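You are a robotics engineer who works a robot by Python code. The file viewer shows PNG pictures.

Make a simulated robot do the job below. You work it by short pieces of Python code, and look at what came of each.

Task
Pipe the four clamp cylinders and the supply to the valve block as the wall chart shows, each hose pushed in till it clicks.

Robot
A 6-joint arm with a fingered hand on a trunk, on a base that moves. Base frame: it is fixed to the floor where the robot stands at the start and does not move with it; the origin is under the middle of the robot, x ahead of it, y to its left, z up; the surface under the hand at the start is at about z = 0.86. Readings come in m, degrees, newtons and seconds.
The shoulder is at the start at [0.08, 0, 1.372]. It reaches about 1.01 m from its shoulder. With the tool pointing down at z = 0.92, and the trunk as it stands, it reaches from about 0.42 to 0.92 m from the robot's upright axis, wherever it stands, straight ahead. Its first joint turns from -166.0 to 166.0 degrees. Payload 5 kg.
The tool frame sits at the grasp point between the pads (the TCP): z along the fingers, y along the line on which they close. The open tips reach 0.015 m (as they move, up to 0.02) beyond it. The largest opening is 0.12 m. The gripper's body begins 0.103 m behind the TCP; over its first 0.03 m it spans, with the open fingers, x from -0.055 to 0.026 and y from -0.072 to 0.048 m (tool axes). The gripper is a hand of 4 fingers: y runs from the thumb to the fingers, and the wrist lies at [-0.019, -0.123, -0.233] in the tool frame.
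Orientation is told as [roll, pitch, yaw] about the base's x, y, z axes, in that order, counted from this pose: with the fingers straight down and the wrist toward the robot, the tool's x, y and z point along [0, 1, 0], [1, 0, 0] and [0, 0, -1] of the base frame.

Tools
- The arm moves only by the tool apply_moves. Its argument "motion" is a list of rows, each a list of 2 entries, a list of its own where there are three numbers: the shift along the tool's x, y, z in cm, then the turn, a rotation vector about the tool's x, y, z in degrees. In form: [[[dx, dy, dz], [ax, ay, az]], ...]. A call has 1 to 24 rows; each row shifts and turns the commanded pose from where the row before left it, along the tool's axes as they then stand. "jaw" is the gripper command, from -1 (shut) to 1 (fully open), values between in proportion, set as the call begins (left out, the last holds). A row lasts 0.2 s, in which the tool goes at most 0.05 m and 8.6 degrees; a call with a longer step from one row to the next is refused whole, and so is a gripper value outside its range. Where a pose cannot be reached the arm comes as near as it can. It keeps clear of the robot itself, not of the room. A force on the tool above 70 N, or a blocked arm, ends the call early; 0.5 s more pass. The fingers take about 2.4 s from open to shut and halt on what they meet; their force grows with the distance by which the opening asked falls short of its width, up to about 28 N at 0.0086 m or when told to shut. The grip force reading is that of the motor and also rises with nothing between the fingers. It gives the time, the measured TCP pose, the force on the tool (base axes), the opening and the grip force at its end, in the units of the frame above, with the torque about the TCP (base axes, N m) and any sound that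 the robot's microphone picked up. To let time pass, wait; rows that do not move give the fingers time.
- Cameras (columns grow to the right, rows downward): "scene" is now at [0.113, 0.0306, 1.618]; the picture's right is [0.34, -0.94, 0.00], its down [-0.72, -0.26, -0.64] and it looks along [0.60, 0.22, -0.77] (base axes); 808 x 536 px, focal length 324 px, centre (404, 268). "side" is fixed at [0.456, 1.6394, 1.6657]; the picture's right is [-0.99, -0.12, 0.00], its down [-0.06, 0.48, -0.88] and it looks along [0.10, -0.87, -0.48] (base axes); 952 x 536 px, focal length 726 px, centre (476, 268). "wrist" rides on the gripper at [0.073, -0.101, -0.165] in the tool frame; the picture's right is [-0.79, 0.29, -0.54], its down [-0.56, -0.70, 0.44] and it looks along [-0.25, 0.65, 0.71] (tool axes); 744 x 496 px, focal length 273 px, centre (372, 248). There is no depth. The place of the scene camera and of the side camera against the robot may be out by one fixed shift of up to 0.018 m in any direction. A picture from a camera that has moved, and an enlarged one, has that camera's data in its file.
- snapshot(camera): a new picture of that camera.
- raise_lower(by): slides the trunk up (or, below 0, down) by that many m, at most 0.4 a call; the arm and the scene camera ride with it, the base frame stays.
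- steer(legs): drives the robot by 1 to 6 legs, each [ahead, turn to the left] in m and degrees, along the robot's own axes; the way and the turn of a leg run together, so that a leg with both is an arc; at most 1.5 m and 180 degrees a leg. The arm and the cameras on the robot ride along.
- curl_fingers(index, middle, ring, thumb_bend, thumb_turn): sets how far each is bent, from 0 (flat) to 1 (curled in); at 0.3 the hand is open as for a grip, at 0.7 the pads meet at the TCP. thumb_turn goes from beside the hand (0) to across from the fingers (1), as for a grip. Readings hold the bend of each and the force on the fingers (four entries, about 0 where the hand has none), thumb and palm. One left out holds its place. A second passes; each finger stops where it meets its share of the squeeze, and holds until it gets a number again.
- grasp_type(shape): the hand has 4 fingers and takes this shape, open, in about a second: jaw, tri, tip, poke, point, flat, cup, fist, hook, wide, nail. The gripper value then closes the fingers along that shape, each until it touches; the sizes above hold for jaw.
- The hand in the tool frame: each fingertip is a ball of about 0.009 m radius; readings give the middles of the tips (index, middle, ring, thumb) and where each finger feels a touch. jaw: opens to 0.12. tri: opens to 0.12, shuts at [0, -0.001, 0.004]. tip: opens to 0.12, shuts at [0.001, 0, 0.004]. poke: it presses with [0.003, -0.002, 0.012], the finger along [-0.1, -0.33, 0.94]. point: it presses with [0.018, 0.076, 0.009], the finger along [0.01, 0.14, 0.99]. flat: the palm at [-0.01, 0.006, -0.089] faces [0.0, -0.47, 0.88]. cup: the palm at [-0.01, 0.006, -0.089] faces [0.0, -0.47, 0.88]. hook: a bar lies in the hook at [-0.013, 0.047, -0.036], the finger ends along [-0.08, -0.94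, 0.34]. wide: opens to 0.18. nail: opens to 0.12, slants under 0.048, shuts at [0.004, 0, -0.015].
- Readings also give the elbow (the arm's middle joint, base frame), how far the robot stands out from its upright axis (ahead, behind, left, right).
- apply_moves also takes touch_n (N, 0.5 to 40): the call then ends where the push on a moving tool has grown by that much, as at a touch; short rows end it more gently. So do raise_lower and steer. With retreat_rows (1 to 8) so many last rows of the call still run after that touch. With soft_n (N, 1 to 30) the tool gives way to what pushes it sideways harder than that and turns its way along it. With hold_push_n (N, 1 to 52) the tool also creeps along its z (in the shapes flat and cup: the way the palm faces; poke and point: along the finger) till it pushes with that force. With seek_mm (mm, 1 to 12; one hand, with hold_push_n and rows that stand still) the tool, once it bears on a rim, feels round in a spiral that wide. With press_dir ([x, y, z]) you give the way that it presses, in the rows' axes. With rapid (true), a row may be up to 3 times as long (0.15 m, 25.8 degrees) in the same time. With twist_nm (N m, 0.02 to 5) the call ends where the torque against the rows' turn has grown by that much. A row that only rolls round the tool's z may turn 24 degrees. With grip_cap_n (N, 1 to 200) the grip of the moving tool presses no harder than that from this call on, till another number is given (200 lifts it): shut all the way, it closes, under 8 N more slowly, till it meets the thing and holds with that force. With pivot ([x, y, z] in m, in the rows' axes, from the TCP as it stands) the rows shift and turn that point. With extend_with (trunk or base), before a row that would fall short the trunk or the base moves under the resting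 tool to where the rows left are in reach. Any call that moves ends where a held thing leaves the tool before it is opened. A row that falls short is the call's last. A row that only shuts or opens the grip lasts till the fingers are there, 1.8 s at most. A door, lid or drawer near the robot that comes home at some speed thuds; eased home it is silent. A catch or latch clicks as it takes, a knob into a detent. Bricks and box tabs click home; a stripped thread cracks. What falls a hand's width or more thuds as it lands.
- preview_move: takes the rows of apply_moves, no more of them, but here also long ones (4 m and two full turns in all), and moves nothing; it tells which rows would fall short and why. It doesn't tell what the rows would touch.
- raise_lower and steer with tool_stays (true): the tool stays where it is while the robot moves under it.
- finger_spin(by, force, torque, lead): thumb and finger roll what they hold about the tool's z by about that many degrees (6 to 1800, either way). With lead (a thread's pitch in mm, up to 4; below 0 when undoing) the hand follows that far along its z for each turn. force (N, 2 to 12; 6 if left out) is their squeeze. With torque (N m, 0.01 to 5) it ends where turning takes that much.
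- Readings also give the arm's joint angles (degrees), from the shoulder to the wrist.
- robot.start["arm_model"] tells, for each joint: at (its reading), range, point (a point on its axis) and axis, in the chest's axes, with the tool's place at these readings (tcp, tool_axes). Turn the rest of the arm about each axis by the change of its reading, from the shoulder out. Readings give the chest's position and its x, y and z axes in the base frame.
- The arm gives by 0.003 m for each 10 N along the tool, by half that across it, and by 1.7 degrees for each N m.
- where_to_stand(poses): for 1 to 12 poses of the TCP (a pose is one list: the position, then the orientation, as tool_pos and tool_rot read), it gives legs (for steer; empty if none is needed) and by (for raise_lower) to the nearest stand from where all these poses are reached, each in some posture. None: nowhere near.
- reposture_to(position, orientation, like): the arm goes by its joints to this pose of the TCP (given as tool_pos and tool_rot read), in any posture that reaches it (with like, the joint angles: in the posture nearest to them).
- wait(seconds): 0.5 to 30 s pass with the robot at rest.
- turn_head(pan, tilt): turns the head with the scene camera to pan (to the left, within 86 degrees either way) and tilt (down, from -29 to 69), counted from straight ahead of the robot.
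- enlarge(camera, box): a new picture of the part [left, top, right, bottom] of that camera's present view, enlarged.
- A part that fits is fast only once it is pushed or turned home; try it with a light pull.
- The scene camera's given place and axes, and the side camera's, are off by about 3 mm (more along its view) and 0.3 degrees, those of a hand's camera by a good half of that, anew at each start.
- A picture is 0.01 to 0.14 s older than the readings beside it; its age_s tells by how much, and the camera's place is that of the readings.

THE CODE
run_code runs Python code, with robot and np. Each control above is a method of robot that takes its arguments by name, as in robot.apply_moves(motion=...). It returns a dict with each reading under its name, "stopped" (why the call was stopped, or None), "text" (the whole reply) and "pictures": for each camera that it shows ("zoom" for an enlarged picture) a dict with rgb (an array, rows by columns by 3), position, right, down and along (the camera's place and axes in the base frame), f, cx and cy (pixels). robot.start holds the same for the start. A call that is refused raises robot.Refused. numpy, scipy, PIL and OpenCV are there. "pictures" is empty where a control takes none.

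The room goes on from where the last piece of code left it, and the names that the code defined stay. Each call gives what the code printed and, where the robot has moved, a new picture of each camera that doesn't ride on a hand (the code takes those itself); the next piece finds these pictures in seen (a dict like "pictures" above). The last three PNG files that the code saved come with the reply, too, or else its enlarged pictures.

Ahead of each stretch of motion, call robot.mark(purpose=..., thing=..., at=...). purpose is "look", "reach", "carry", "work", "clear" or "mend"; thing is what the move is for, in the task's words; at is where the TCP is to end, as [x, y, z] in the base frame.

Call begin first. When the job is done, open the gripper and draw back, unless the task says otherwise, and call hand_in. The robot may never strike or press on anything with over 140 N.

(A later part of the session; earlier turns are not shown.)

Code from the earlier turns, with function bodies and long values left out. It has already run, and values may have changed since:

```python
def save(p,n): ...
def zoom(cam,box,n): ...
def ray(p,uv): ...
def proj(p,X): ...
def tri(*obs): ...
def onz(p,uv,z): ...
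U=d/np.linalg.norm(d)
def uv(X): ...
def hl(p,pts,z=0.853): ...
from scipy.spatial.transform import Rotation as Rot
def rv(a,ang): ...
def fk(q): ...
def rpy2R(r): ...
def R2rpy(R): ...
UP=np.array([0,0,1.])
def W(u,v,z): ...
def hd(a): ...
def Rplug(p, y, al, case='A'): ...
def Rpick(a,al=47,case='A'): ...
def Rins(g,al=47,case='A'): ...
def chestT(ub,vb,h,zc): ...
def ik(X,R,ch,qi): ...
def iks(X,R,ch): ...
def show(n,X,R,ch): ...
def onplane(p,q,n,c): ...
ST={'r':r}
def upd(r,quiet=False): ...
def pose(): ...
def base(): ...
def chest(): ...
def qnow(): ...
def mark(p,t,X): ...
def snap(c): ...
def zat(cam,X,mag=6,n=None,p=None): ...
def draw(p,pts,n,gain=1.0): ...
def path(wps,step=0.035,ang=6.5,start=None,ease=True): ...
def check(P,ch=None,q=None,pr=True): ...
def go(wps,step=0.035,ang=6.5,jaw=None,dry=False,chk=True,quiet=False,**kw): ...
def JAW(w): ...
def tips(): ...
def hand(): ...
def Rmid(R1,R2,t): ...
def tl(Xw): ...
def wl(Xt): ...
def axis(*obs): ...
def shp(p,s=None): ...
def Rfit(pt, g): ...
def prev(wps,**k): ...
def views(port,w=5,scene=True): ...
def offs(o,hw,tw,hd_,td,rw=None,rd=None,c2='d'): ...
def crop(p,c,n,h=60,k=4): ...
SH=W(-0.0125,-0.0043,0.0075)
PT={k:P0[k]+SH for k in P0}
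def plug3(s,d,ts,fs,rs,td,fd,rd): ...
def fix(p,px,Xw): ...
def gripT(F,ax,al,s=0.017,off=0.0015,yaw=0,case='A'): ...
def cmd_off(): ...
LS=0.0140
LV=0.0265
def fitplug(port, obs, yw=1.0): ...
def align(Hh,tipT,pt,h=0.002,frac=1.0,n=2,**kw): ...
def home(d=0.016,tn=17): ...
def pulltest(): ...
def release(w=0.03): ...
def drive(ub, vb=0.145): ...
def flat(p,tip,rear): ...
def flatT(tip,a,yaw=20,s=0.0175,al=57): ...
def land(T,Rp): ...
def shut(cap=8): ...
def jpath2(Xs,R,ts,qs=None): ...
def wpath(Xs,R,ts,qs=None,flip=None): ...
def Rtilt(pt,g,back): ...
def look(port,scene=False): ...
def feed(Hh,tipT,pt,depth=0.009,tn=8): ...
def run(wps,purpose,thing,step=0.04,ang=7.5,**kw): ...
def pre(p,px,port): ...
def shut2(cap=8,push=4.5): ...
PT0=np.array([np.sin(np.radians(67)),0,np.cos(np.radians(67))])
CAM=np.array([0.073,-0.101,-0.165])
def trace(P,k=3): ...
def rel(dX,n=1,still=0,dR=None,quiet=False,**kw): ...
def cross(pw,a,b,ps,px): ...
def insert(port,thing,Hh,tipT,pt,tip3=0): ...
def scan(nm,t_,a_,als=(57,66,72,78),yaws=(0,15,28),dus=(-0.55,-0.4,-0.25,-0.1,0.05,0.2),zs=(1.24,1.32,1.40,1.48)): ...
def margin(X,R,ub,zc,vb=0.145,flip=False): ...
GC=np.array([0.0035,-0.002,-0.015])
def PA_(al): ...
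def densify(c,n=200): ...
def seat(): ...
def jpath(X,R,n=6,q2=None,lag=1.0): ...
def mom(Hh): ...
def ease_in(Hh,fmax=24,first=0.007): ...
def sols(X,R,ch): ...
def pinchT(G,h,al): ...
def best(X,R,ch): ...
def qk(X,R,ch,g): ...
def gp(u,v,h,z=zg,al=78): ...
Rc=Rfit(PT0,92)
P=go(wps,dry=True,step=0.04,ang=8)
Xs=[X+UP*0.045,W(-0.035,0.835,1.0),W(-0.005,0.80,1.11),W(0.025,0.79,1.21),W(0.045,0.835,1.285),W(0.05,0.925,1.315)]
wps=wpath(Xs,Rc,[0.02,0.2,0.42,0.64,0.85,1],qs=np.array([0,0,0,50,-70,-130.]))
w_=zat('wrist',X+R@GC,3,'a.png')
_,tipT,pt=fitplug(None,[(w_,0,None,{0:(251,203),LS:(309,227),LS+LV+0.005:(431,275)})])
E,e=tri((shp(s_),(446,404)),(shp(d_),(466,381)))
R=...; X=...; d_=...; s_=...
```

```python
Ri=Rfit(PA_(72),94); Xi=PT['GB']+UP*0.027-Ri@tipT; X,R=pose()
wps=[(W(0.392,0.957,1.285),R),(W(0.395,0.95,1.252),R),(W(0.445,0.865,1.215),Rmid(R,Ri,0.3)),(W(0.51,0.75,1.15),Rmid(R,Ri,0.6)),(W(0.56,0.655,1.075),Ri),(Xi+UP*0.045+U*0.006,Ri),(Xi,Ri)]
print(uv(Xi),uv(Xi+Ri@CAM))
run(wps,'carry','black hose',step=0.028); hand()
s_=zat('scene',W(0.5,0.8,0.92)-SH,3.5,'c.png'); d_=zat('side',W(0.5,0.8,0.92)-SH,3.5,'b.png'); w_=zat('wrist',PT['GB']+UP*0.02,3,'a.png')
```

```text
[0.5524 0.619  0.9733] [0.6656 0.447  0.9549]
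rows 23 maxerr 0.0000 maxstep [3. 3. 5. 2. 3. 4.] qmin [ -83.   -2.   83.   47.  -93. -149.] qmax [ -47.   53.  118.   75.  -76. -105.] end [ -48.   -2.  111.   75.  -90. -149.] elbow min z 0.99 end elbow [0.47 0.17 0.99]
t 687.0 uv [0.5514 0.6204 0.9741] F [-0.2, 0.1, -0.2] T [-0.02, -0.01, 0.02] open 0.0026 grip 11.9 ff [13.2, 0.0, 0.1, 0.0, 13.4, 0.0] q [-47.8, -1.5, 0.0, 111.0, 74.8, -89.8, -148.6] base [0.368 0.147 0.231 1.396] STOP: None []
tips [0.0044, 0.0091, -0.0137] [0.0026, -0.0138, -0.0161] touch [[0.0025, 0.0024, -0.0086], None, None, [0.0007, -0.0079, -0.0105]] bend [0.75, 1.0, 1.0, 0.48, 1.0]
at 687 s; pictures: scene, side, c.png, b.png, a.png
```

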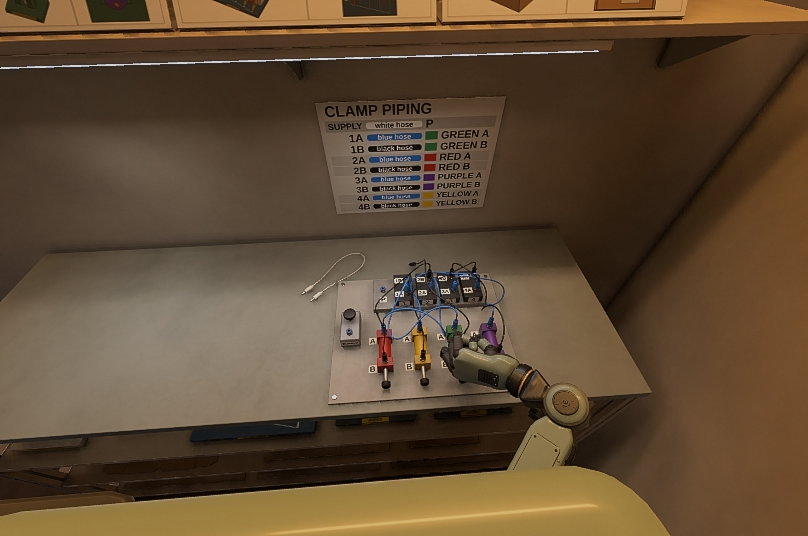

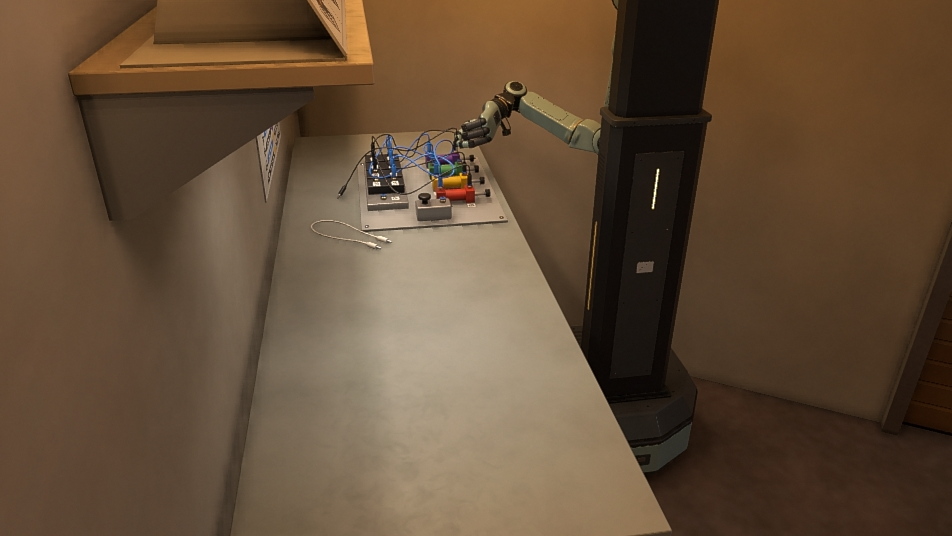

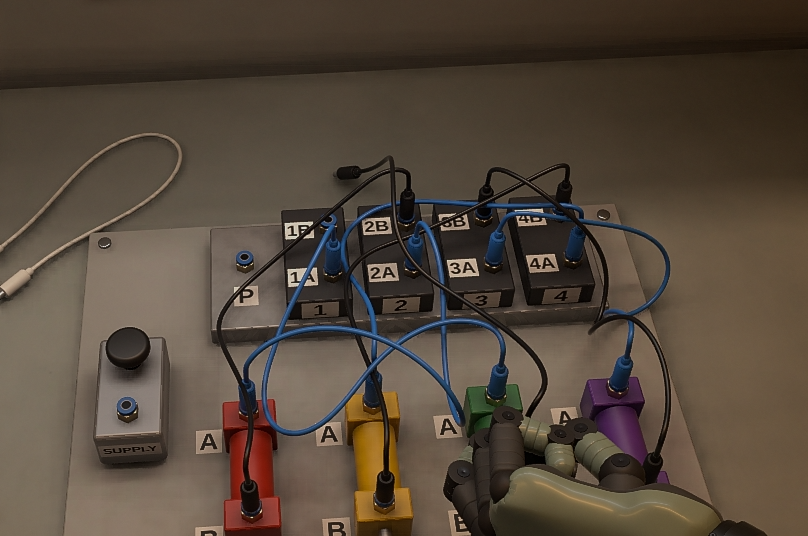

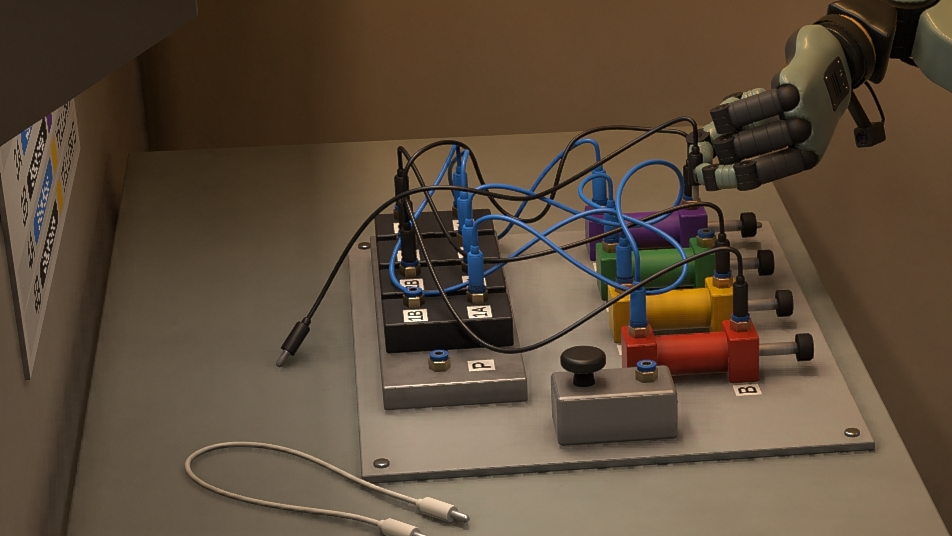

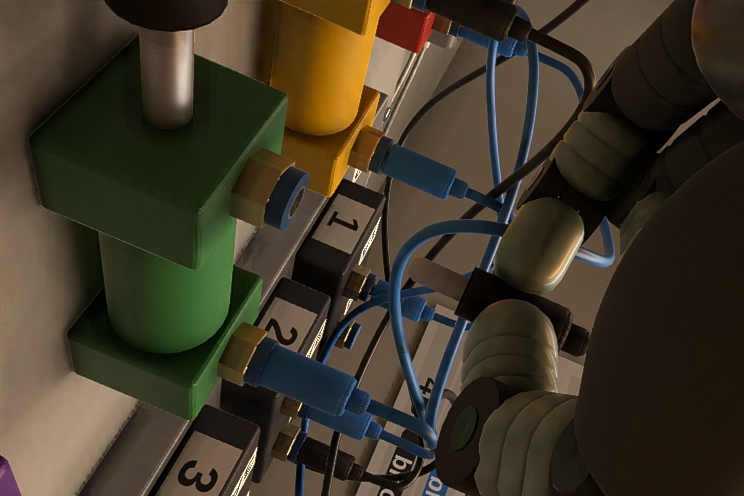

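```python
o=look('GB',False)
```

```text
at 687 s; pictures: a.png, b.png
```

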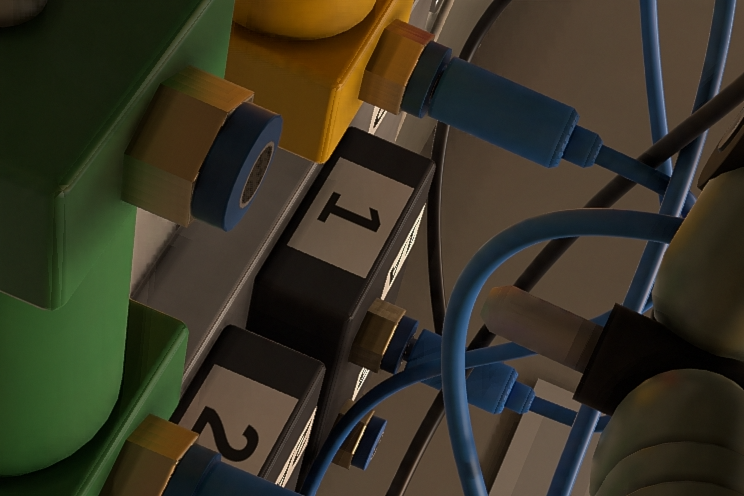

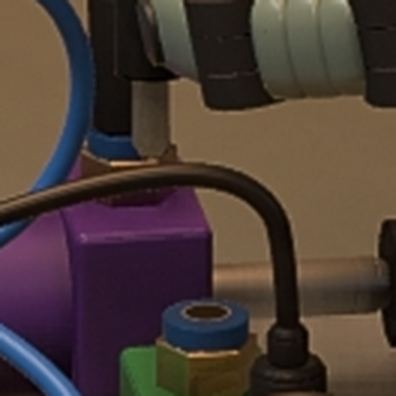

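```python
Hh,tipT,pt=fitplug('GB',[(o['w'],0,(256,175),{0:(485,305),LS:(594,354)}),(w_,0,None,{LS+LV+0.005:(587,346)}),(o['d'],1,(206,312),{0:(152,157),LS:(150,78)})])
X,R=pose(); mark('carry','black hose',X+(Hh-X-R@tipT)+UP*0.004)
align(Hh,tipT,pt,0.004,0.7,3,touch_n=4); o=look('GB')
```

```text
tipT [ 0.0281 -0.0008  0.0004] alpha 69.1 skew 2.8 sd [0.2 0.4 0.5 1.8 1.1] chi 4.1 grip from front 0.0145 off 0.0055
hole [0.5553 0.6026 0.9179] map diff [-0.0021 -0.0015 -0.0001] hole-tip [ 0.0026 -0.0096 -0.0293] axis [-0.0557  0.0475 -0.9973]
t 688.6 uv [0.5522 0.6108 0.9497] F [-0.3, -0.2, -0.6] T [-0.03, 0.02, 0.03] open 0.0026 grip 12.7 ff [13.2, 0.0, 0.0, 0.1, 13.4, 0.1] q [-47.4, -2.9, 0.0, 110.2, 72.0, -90.6, -151.3] base [0.368 0.147 0.231 1.396] STOP: None []
at 689 s; pictures: scene, side, a.png, b.png
```

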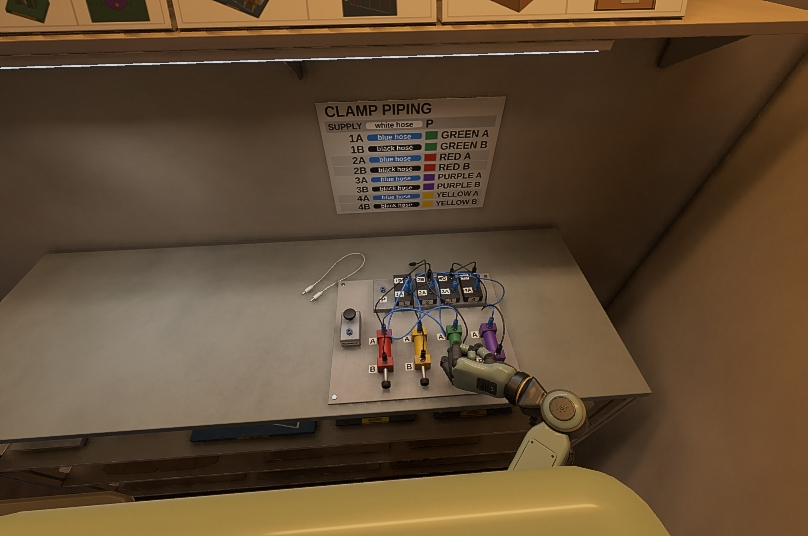

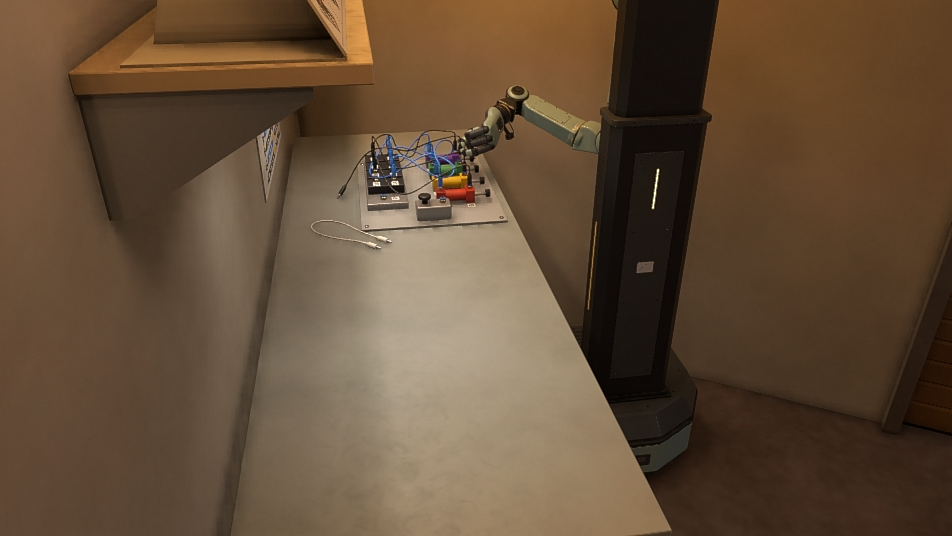

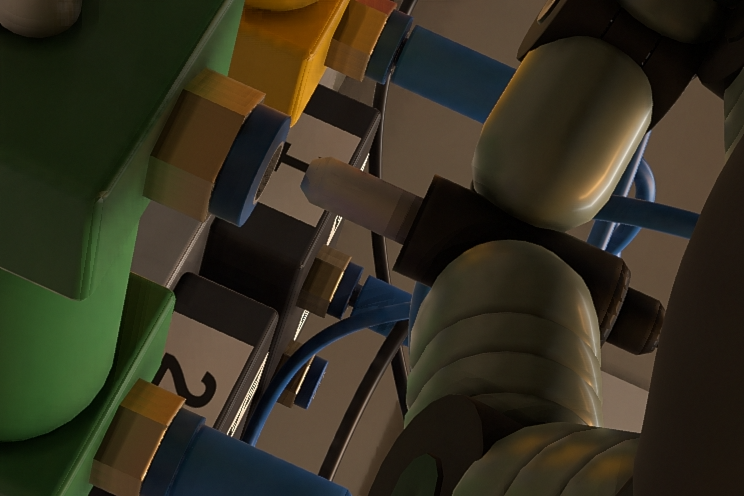

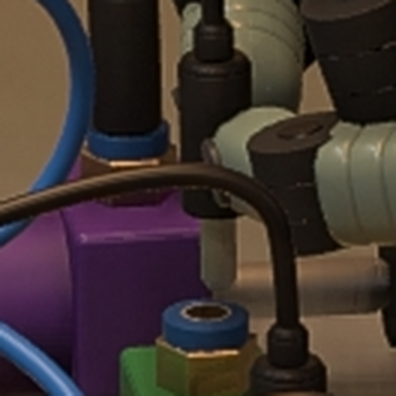

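```python
Hh,tipT,pt=fitplug('GB',[(o['w'],0,(268,173),{0:(304,178),LS:(415,226),LS+LV+0.005:(662,329)}),(o['d'],1,(206,312),{0:(220,291),LS:(217,213),LS+LV+0.005:(213,27)})])
X,R=pose(); D=Hh-X-R@tipT
if np.linalg.norm(D[:2])<0.0035:
    ok=insert('GB','black hose',Hh,tipT,pt); print(ok); mom(Hh)
    o=look('GB')
```

```text
tipT [ 0.0293 -0.0008 -0.0005] alpha 70.1 skew 1.3 sd [0.2 0.3 0.4 0.9 0.7] chi 4.9 grip from front 0.0152 off 0.0049
hole [0.555  0.6025 0.9177] map diff [-0.0023 -0.0016 -0.0003] hole-tip [ 0.0001  0.002  -0.0046] axis [ 0.0183 -0.0002 -0.9998]
t 691.0 uv [0.5512 0.6134 0.9348] F [0.3, 0.7, 5.6] T [-0.02, 0.05, -0.01] open 0.0019 grip 28.2 ff [25.0, 0.0, 0.1, 0.0, 24.5, 0.1] q [-47.6, -2.9, 0.0, 107.7, 72.1, -89.5, -153.7] base [0.368 0.148 0.231 1.396] STOP: None []
tips [0.005, 0.0097, -0.0144] [0.0007, -0.0134, -0.017] touch [[0.0034, 0.0038, -0.0079], None, None, [0.0014, -0.0071, -0.0098]] bend [0.75, 1.0, 1.0, 0.48, 1.0]
depth 0.0103
t 692.8 uv [0.5536 0.6138 0.9266] F [1.3, -0.2, 23.9] T [0.05, 0.25, -0.03] open 0.0028 grip 27.8 ff [28.0, 0.0, 0.0, 0.0, 28.7, 0.0] q [-47.6, -2.9, 0.0, 106.1, 72.3, -88.9, -155.4] base [0.368 0.148 0.231 1.396] STOP: None []
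tips [0.005, 0.0097, -0.0144] [-0.0009, -0.0132, -0.0171] touch [[0.0048, 0.0041, -0.0093], None, None, [-0.0011, -0.0063, -0.0115]] bend [0.75, 1.0, 1.0, 0.48, 1.0]
NO SNAP
False
   F [ 0.6  1.2 23.9] M at stem [ 0.03   0.158 -0.038]
at 693 s; pictures: scene, side, a.png, b.png
```

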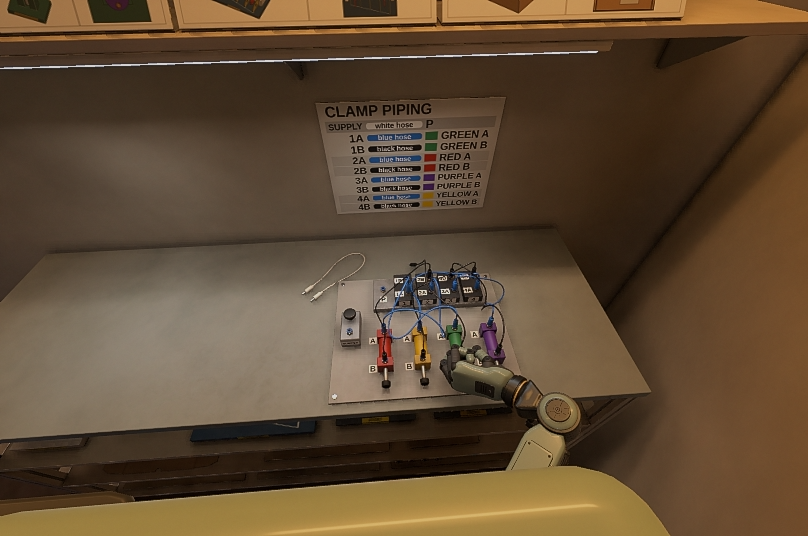

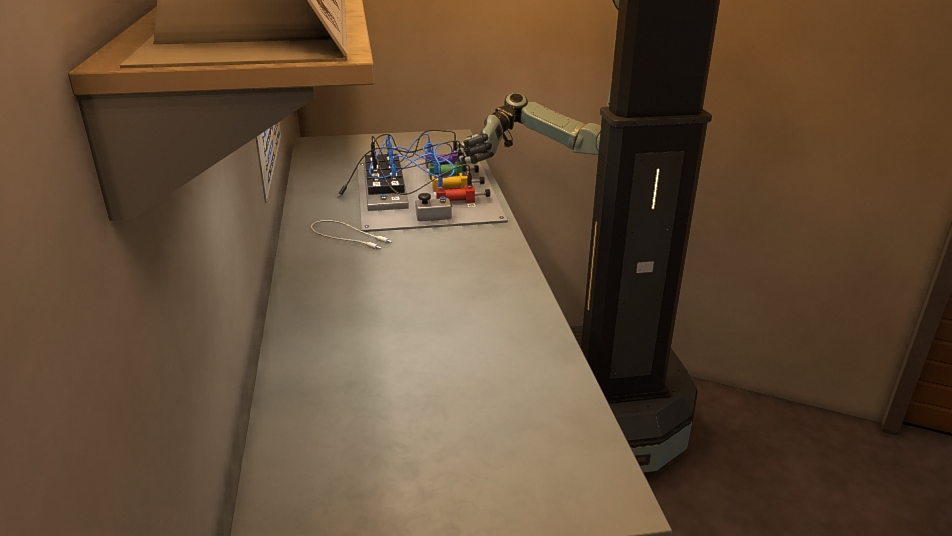

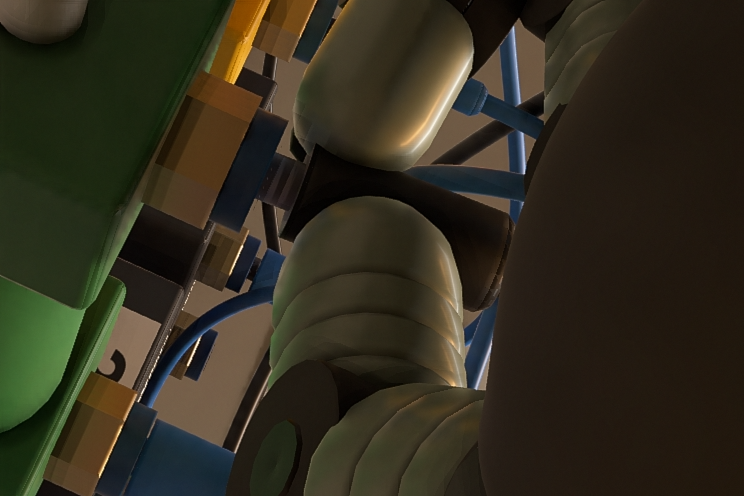

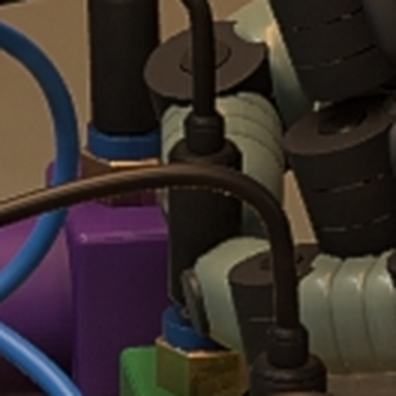

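```python
def ease_in(Hh,fmax=23,first=0.0005,n=4):
    F,M=mom(Hh); dz=first
    for i in range(n):
        lat=np.cross(M,UP)*0.014; k=np.linalg.norm(lat)
        if k>0.002: lat*=0.002/k
        r=rel(lat-UP*dz,2,still=1,quiet=True); F,M=mom(Hh); print('   z %.4f'%pose()[0][2],r.get('heard'),r['stopped'])
        if r.get('heard'): return True
        if F[2]>fmax and np.linalg.norm(M[:2])<0.05: break
        dz=float(np.clip((fmax+1-F[2])/1760,0.0,0.004))
    return False
ok=ease_in(Hh,n=3); hand(); print(ok); o=look('GB')
```

```text
F [ 0.6  1.2 23.9] M at stem [ 0.03   0.158 -0.038]
   F [-1.6  0.7 22.1] M at stem [-0.022  0.063  0.005]
   z 0.9253 None None
   F [-3.1  1.7 25.7] M at stem [ 0.002  0.161 -0.001]
   z 0.9252 None None
   F [-7.3  2.7 25.3] M at stem [ 0.032  0.17  -0.012]
   z 0.9261 None None
tips [0.0049, 0.0104, -0.0148] [0.0001, -0.0135, -0.0178] touch [[0.0059, 0.0052, -0.0083], None, None, [-0.0002, -0.0063, -0.0118]] bend [0.74, 1.0, 1.0, 0.48, 1.0]
False
at 695 s; pictures: scene, side, a.png, b.png
```

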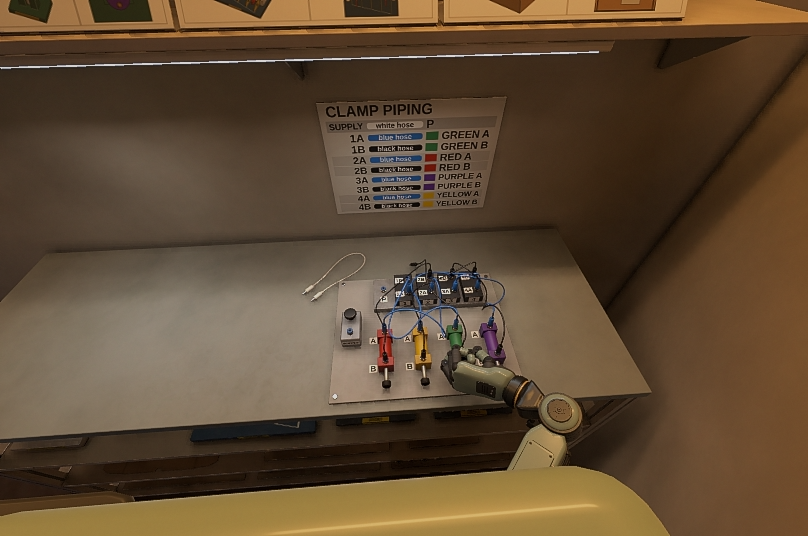

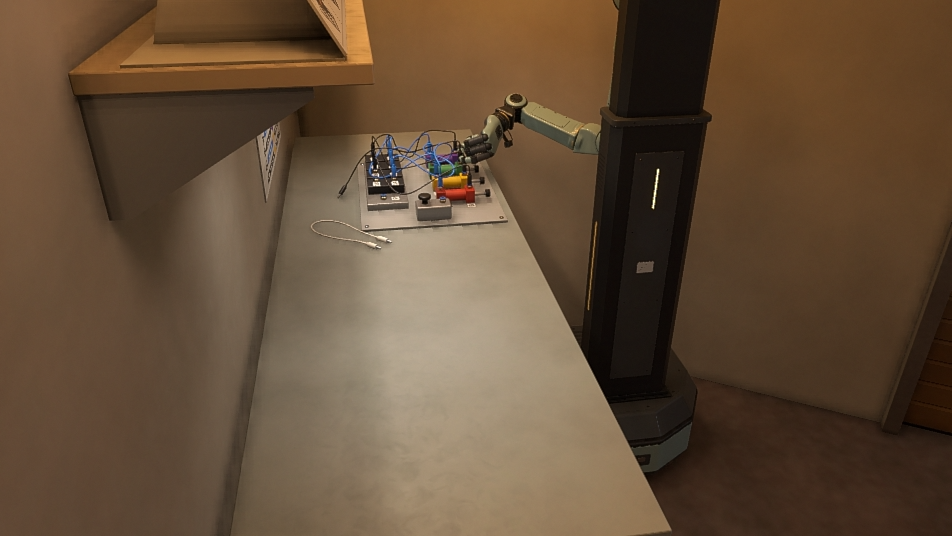

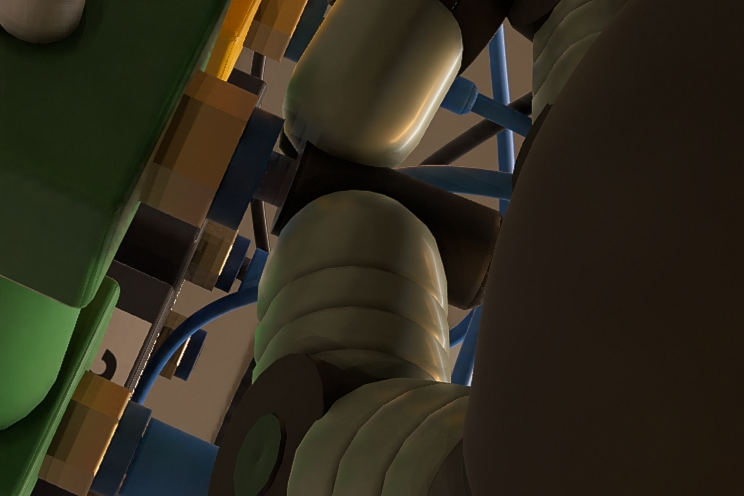

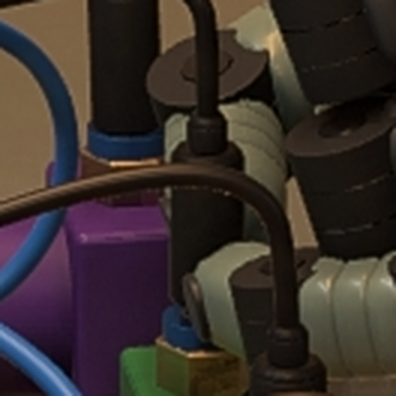

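```python
F=np.array(ST['r']['ft_force']); mark('mend','black hose',Hh+UP*0.024-pose()[1]@GC)
rel(UP*(F[2]-2)/1760+F*[1,1,0]/2000,2,quiet=True); mom(Hh)
rel([0,0,0],1,jaw=JAW(0.019),quiet=True); print(ST['r']['opening'])
if ST['r']['opening']<0.014: rel([0,0,0],1,jaw=JAW(0.019),quiet=True)
X,R=pose(); tgt=Hh+UP*0.0235-R@GC; print(uv(tgt-X))
rel(tgt-X,2); o=look('GB')
```

```text
F [ 1.4 -2.1 -3.5] M at stem [0.077 0.09  0.04 ]
0.0218
[-0.0004  0.0043  0.0116]
t 699.1 uv [0.5525 0.6183 0.9389] F [0.1, 0.5, 0.3] T [0.0, 0.02, 0.01] open 0.0206 grip 0.1 ff [0.0, 0.0, 0.0, 0.1, 0.0, 0.0] q [-48.2, -2.1, 0.0, 108.0, 71.7, -89.3, -152.4] base [0.368 0.148 0.231 1.396] STOP: None []
at 699 s; pictures: scene, side, a.png, b.png
```

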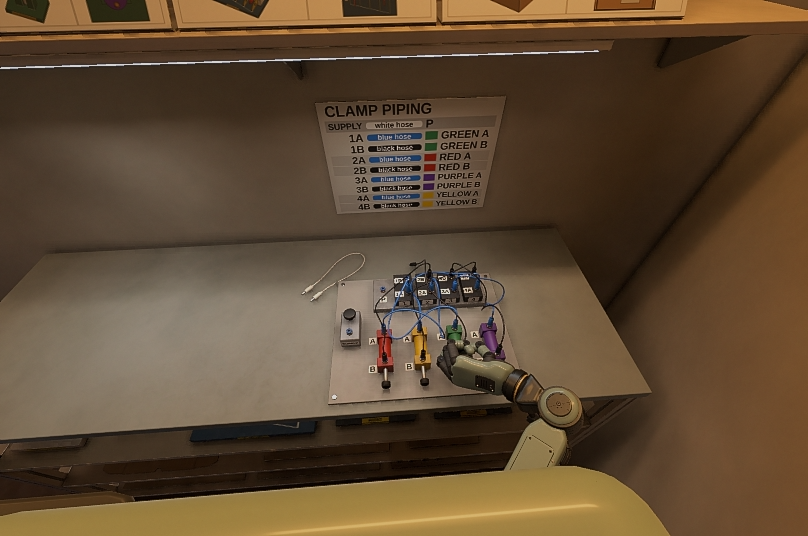

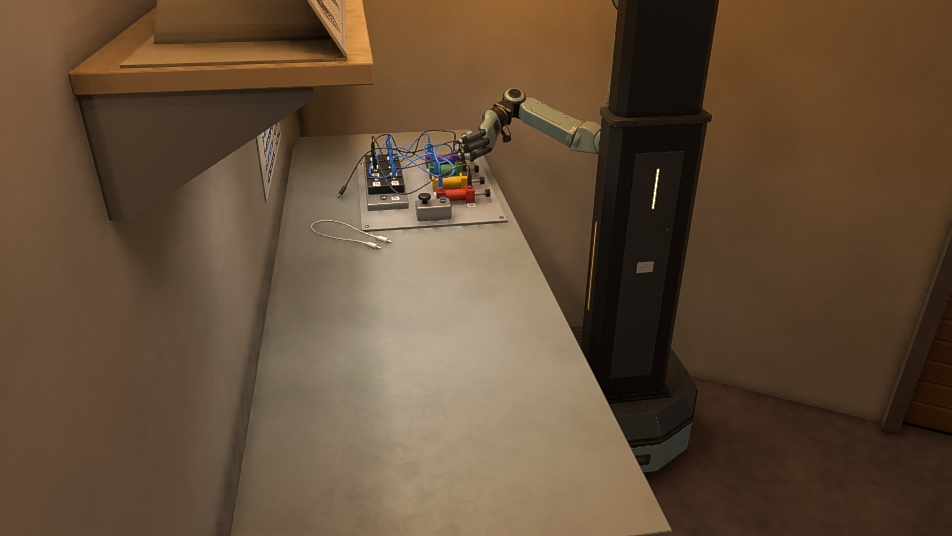

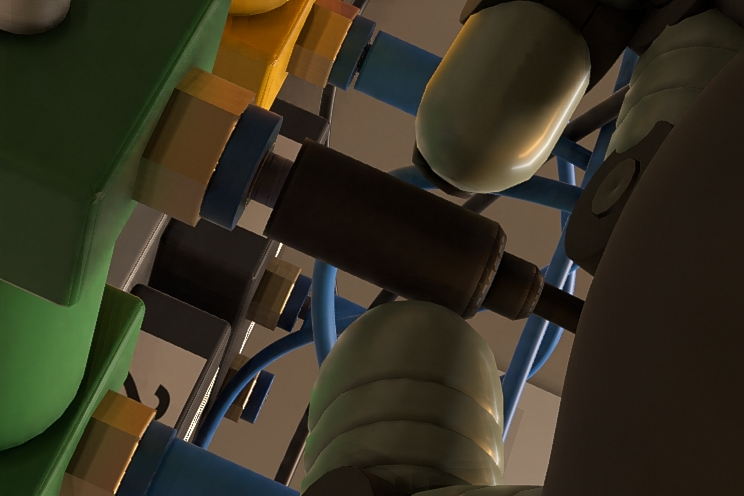

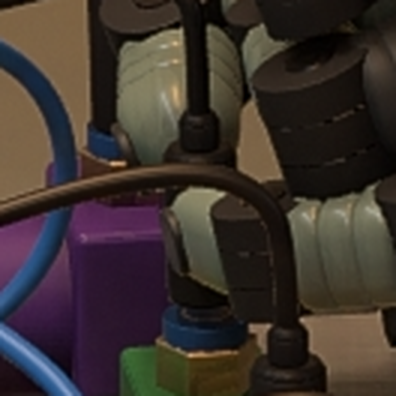

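```python
rel([0,0,0],1,jaw=-1.0,quiet=True); hand(); mom(Hh)
mark('work','black hose',pose()[0]-UP*0.005)
r=rel(-UP*0.011,4,still=1,quiet=True); print(r.get('heard')); mom(Hh)
ok=bool(r.get('heard')) or ease_in(Hh,fmax=24,first=0.003,n=4); hand(); print(ok); o=look('GB')
```

```text
tips [0.0067, 0.0098, -0.0153] [0.0021, -0.0141, -0.0183] touch [[0.0064, 0.0051, -0.0169], None, None, [0.002, -0.0086, -0.0173]] bend [0.75, 0.97, 0.99, 0.48, 1.0]
   F [-2.1  1.3 -0.3] M at stem [-0.065  0.069  0.01 ]
snap
   F [-3.4  2.3 14.4] M at stem [-0.082  0.075  0.016]
tips [0.0067, 0.0098, -0.0153] [0.0011, -0.0145, -0.0181] touch [[0.0056, 0.0051, -0.0164], None, None, [0.0012, -0.007, -0.0169]] bend [0.75, 1.0, 1.0, 0.48, 1.0]
True
at 702 s; pictures: scene, side, a.png, b.png
```

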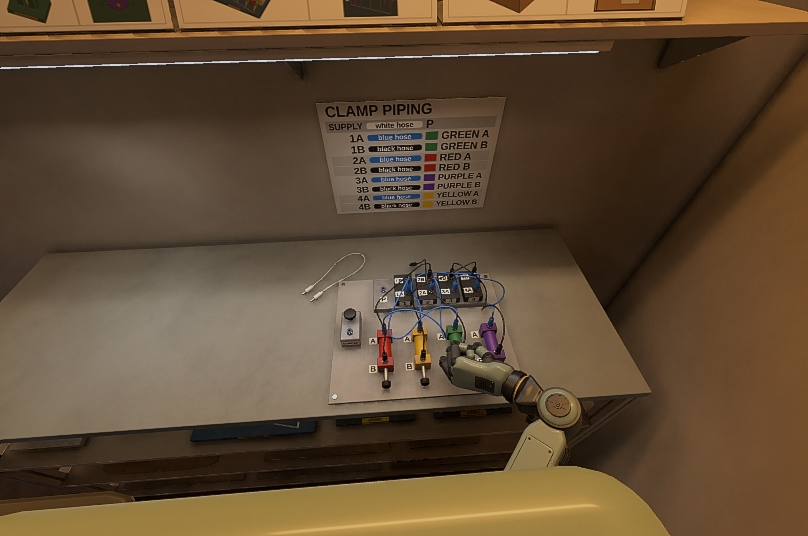

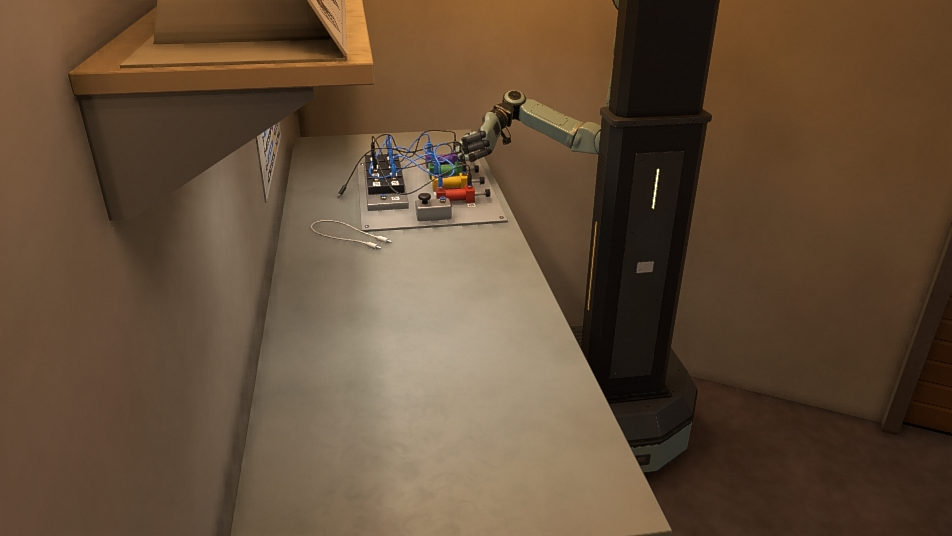

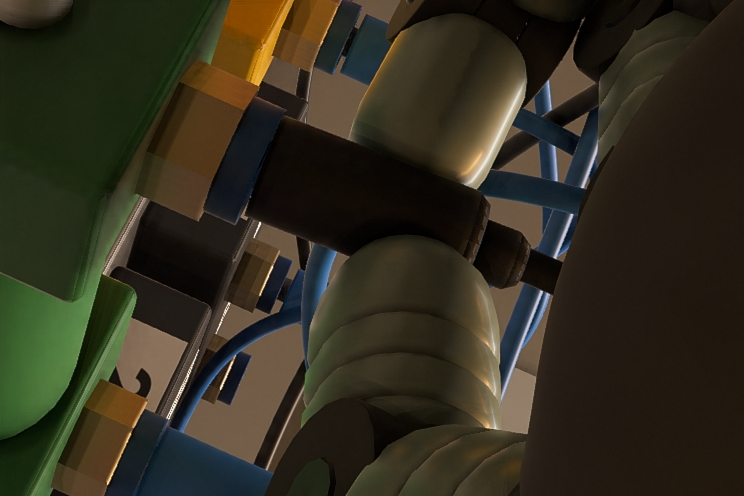

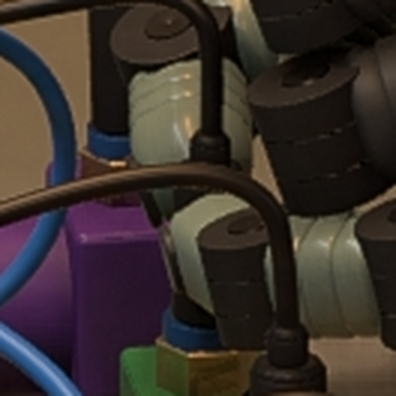

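```python
F=np.array(ST['r']['ft_force'])
r=rel(UP*(F[2]+5)/1760+F*[1,1,0]/4000,3,still=1)
if r['ft_force'][2]>-2.5: r=rel(UP*0.003,2,still=1)
w_=zat('wrist',PT['GB']+UP*0.015,6,'a.png'); d_=zat('side',W(0.46,0.95,0.9)-SH,6,'b.png'); s_=zat('scene',W(0.46,0.95,0.9)-SH,6,'c.png')
```

```text
t 703.0 uv [0.5528 0.6201 0.9378] F [0.2, 0.3, -1.3] T [0.15, -0.08, 0.02] open 0.0058 grip 28.3 ff [24.0, 0.1, 0.0, 0.0, 23.4, 0.0] q [-48.3, -2.2, 0.0, 107.6, 71.9, -89.1, -152.8] base [0.368 0.148 0.231 1.396] STOP: None []
t 703.6 uv [0.5518 0.6202 0.9401] F [-1.1, -0.4, -4.1] T [0.06, -0.14, 0.03] open 0.0059 grip 28.0 ff [23.7, 0.0, 0.0, 0.1, 23.3, 0.0] q [-48.3, -2.1, 0.0, 108.0, 72.0, -89.2, -152.5] base [0.368 0.148 0.231 1.396] STOP: None []
at 704 s; pictures: scene, side, a.png, b.png, c.png
```

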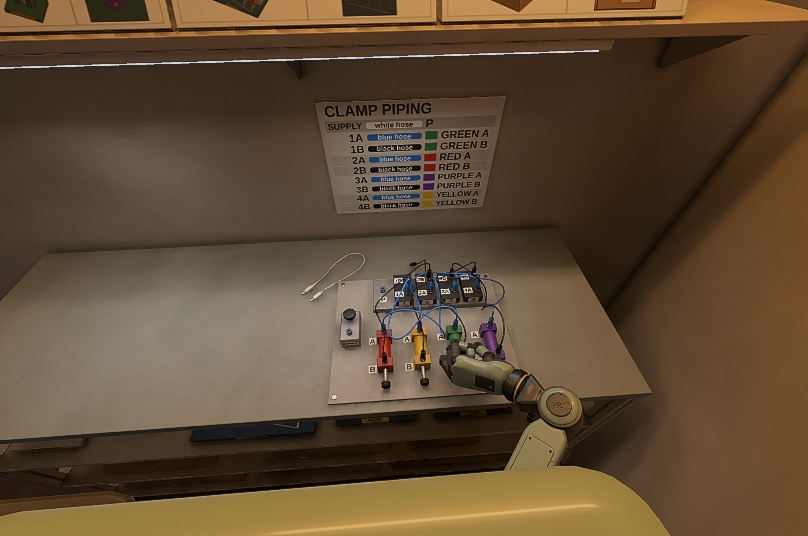

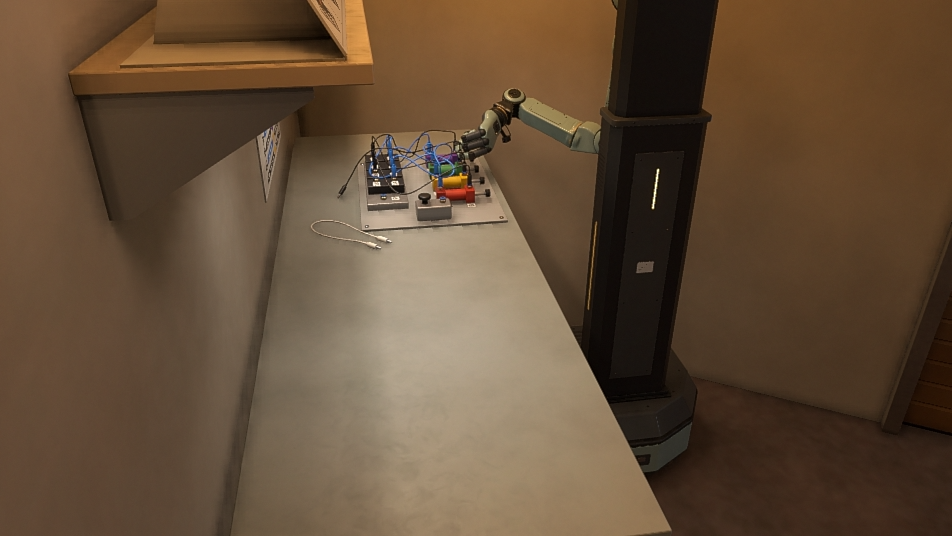

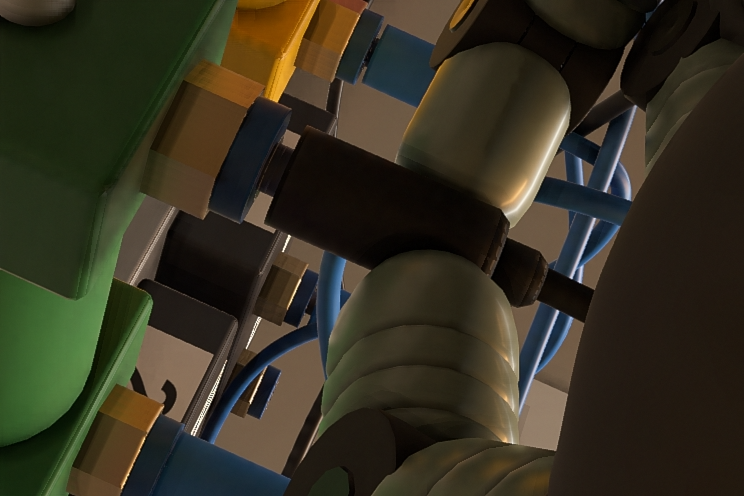

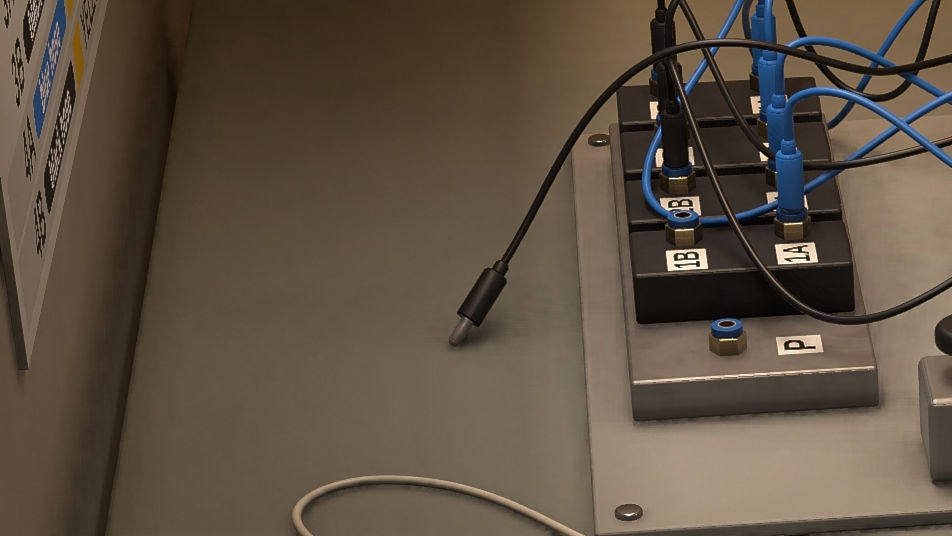

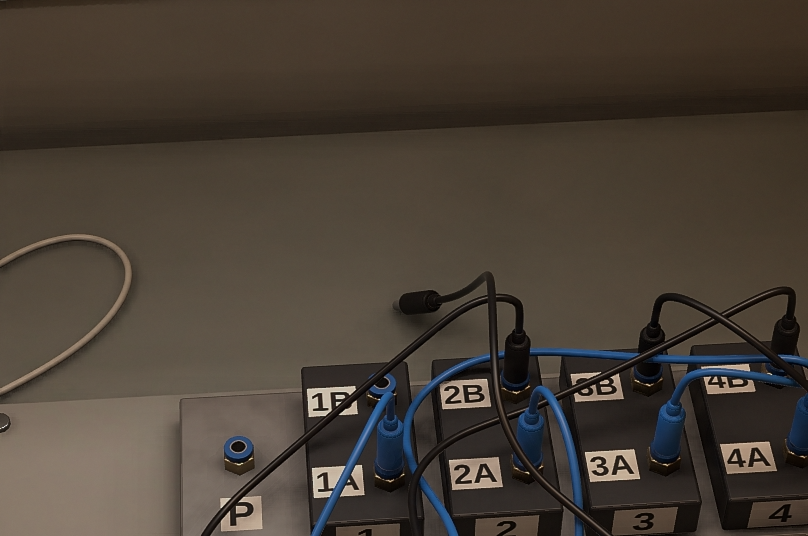

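```python
r=rel(UP*0.003,2,still=2); mom(Hh); hand()
w_=zat('wrist',PT['GB']+UP*0.015,6,'a.png')
```

```text
t 704.5 uv [0.5528 0.6203 0.9464] F [0.3, 1.9, -0.7] T [0.09, -0.02, -0.03] open 0.006 grip 28.2 ff [24.6, 0.1, 0.0, 0.1, 23.3, 0.0] q [-48.2, -2.0, 0.0, 108.8, 71.9, -89.5, -151.7] base [0.368 0.147 0.231 1.397] STOP: None []
   F [-1.7  0.8 -0.7] M at stem [ 0.005  0.022 -0.001]
tips [0.0067, 0.0098, -0.0153] [0.0042, -0.0142, -0.0172] touch [[0.0054, 0.0044, -0.0162], None, None, [0.0052, -0.008, -0.017]] bend [0.75, 1.0, 1.0, 0.48, 1.0]
at 705 s; pictures: scene, side, a.png
```

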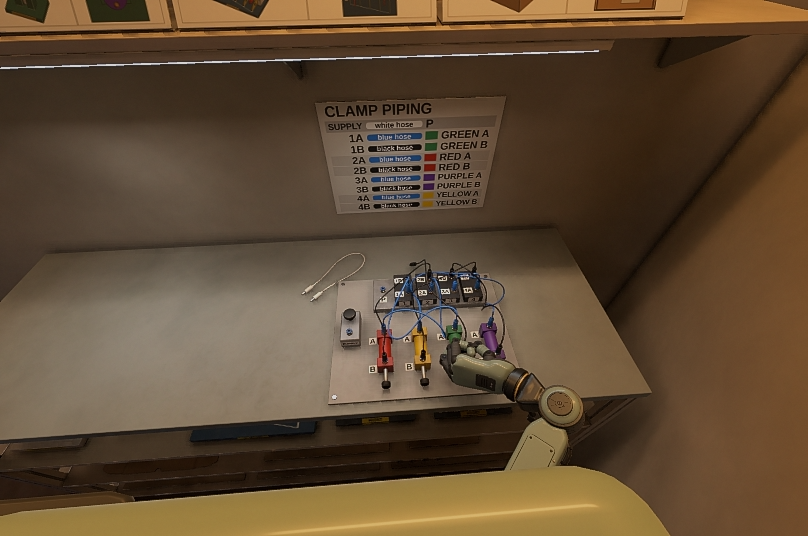

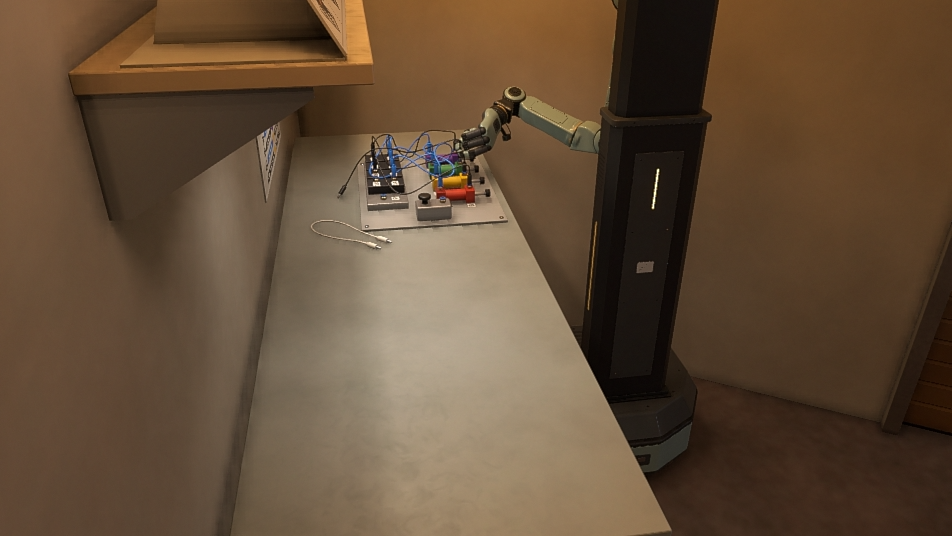

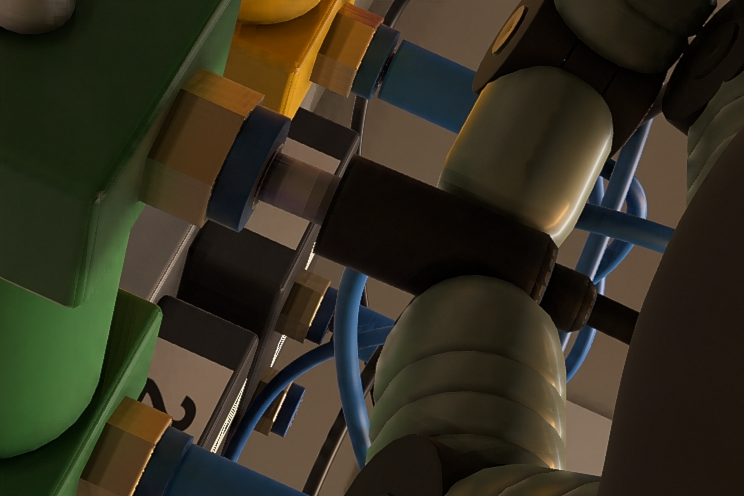

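```python
print(ST['r']['text'][-400:])
mark('mend','black hose',pose()[0]+UP*0.008)
F=np.array(ST['r']['ft_force']); r=rel(UP*0.008+F*[1,1,0]/3000,2); print(r.get('heard')); o=look('GB')
```

```text
1.9, -89.5, -151.7]
elbow: [0.2915, -0.3987, 0.984]
joints allow a turn about the tool's z of: [120.0, -40.0]
trunk travel left (down, up): [-0.675, 0.165]
robot x, y, heading: [0.2441, -0.3125, -73.6]
stands out: [0.386, 0.296, 0.472, 0.338]
chest position: [0.2435, -0.3121, 1.3966]
chest axes: [[0.2808, -0.9598, 0.0], [0.9598, 0.2808, -0.0004], [0.0004, 0.0001, 1.0]]
head pan, tilt: [86.0, 47.9]
t 705.4 uv [0.5514 0.6195 0.9534] F [0.0, -0.3, 0.0] T [0.03, 0.0, 0.0] open 0.0061 grip 28.1 ff [24.1, 0.0, 0.0, 0.0, 24.0, 0.0] q [-48.4, -1.9, 0.0, 110.1, 71.7, -89.9, -150.1] base [0.368 0.148 0.231 1.396] STOP: None ['heard: pop']
pop
at 705 s; pictures: scene, side, a.png, b.png
```

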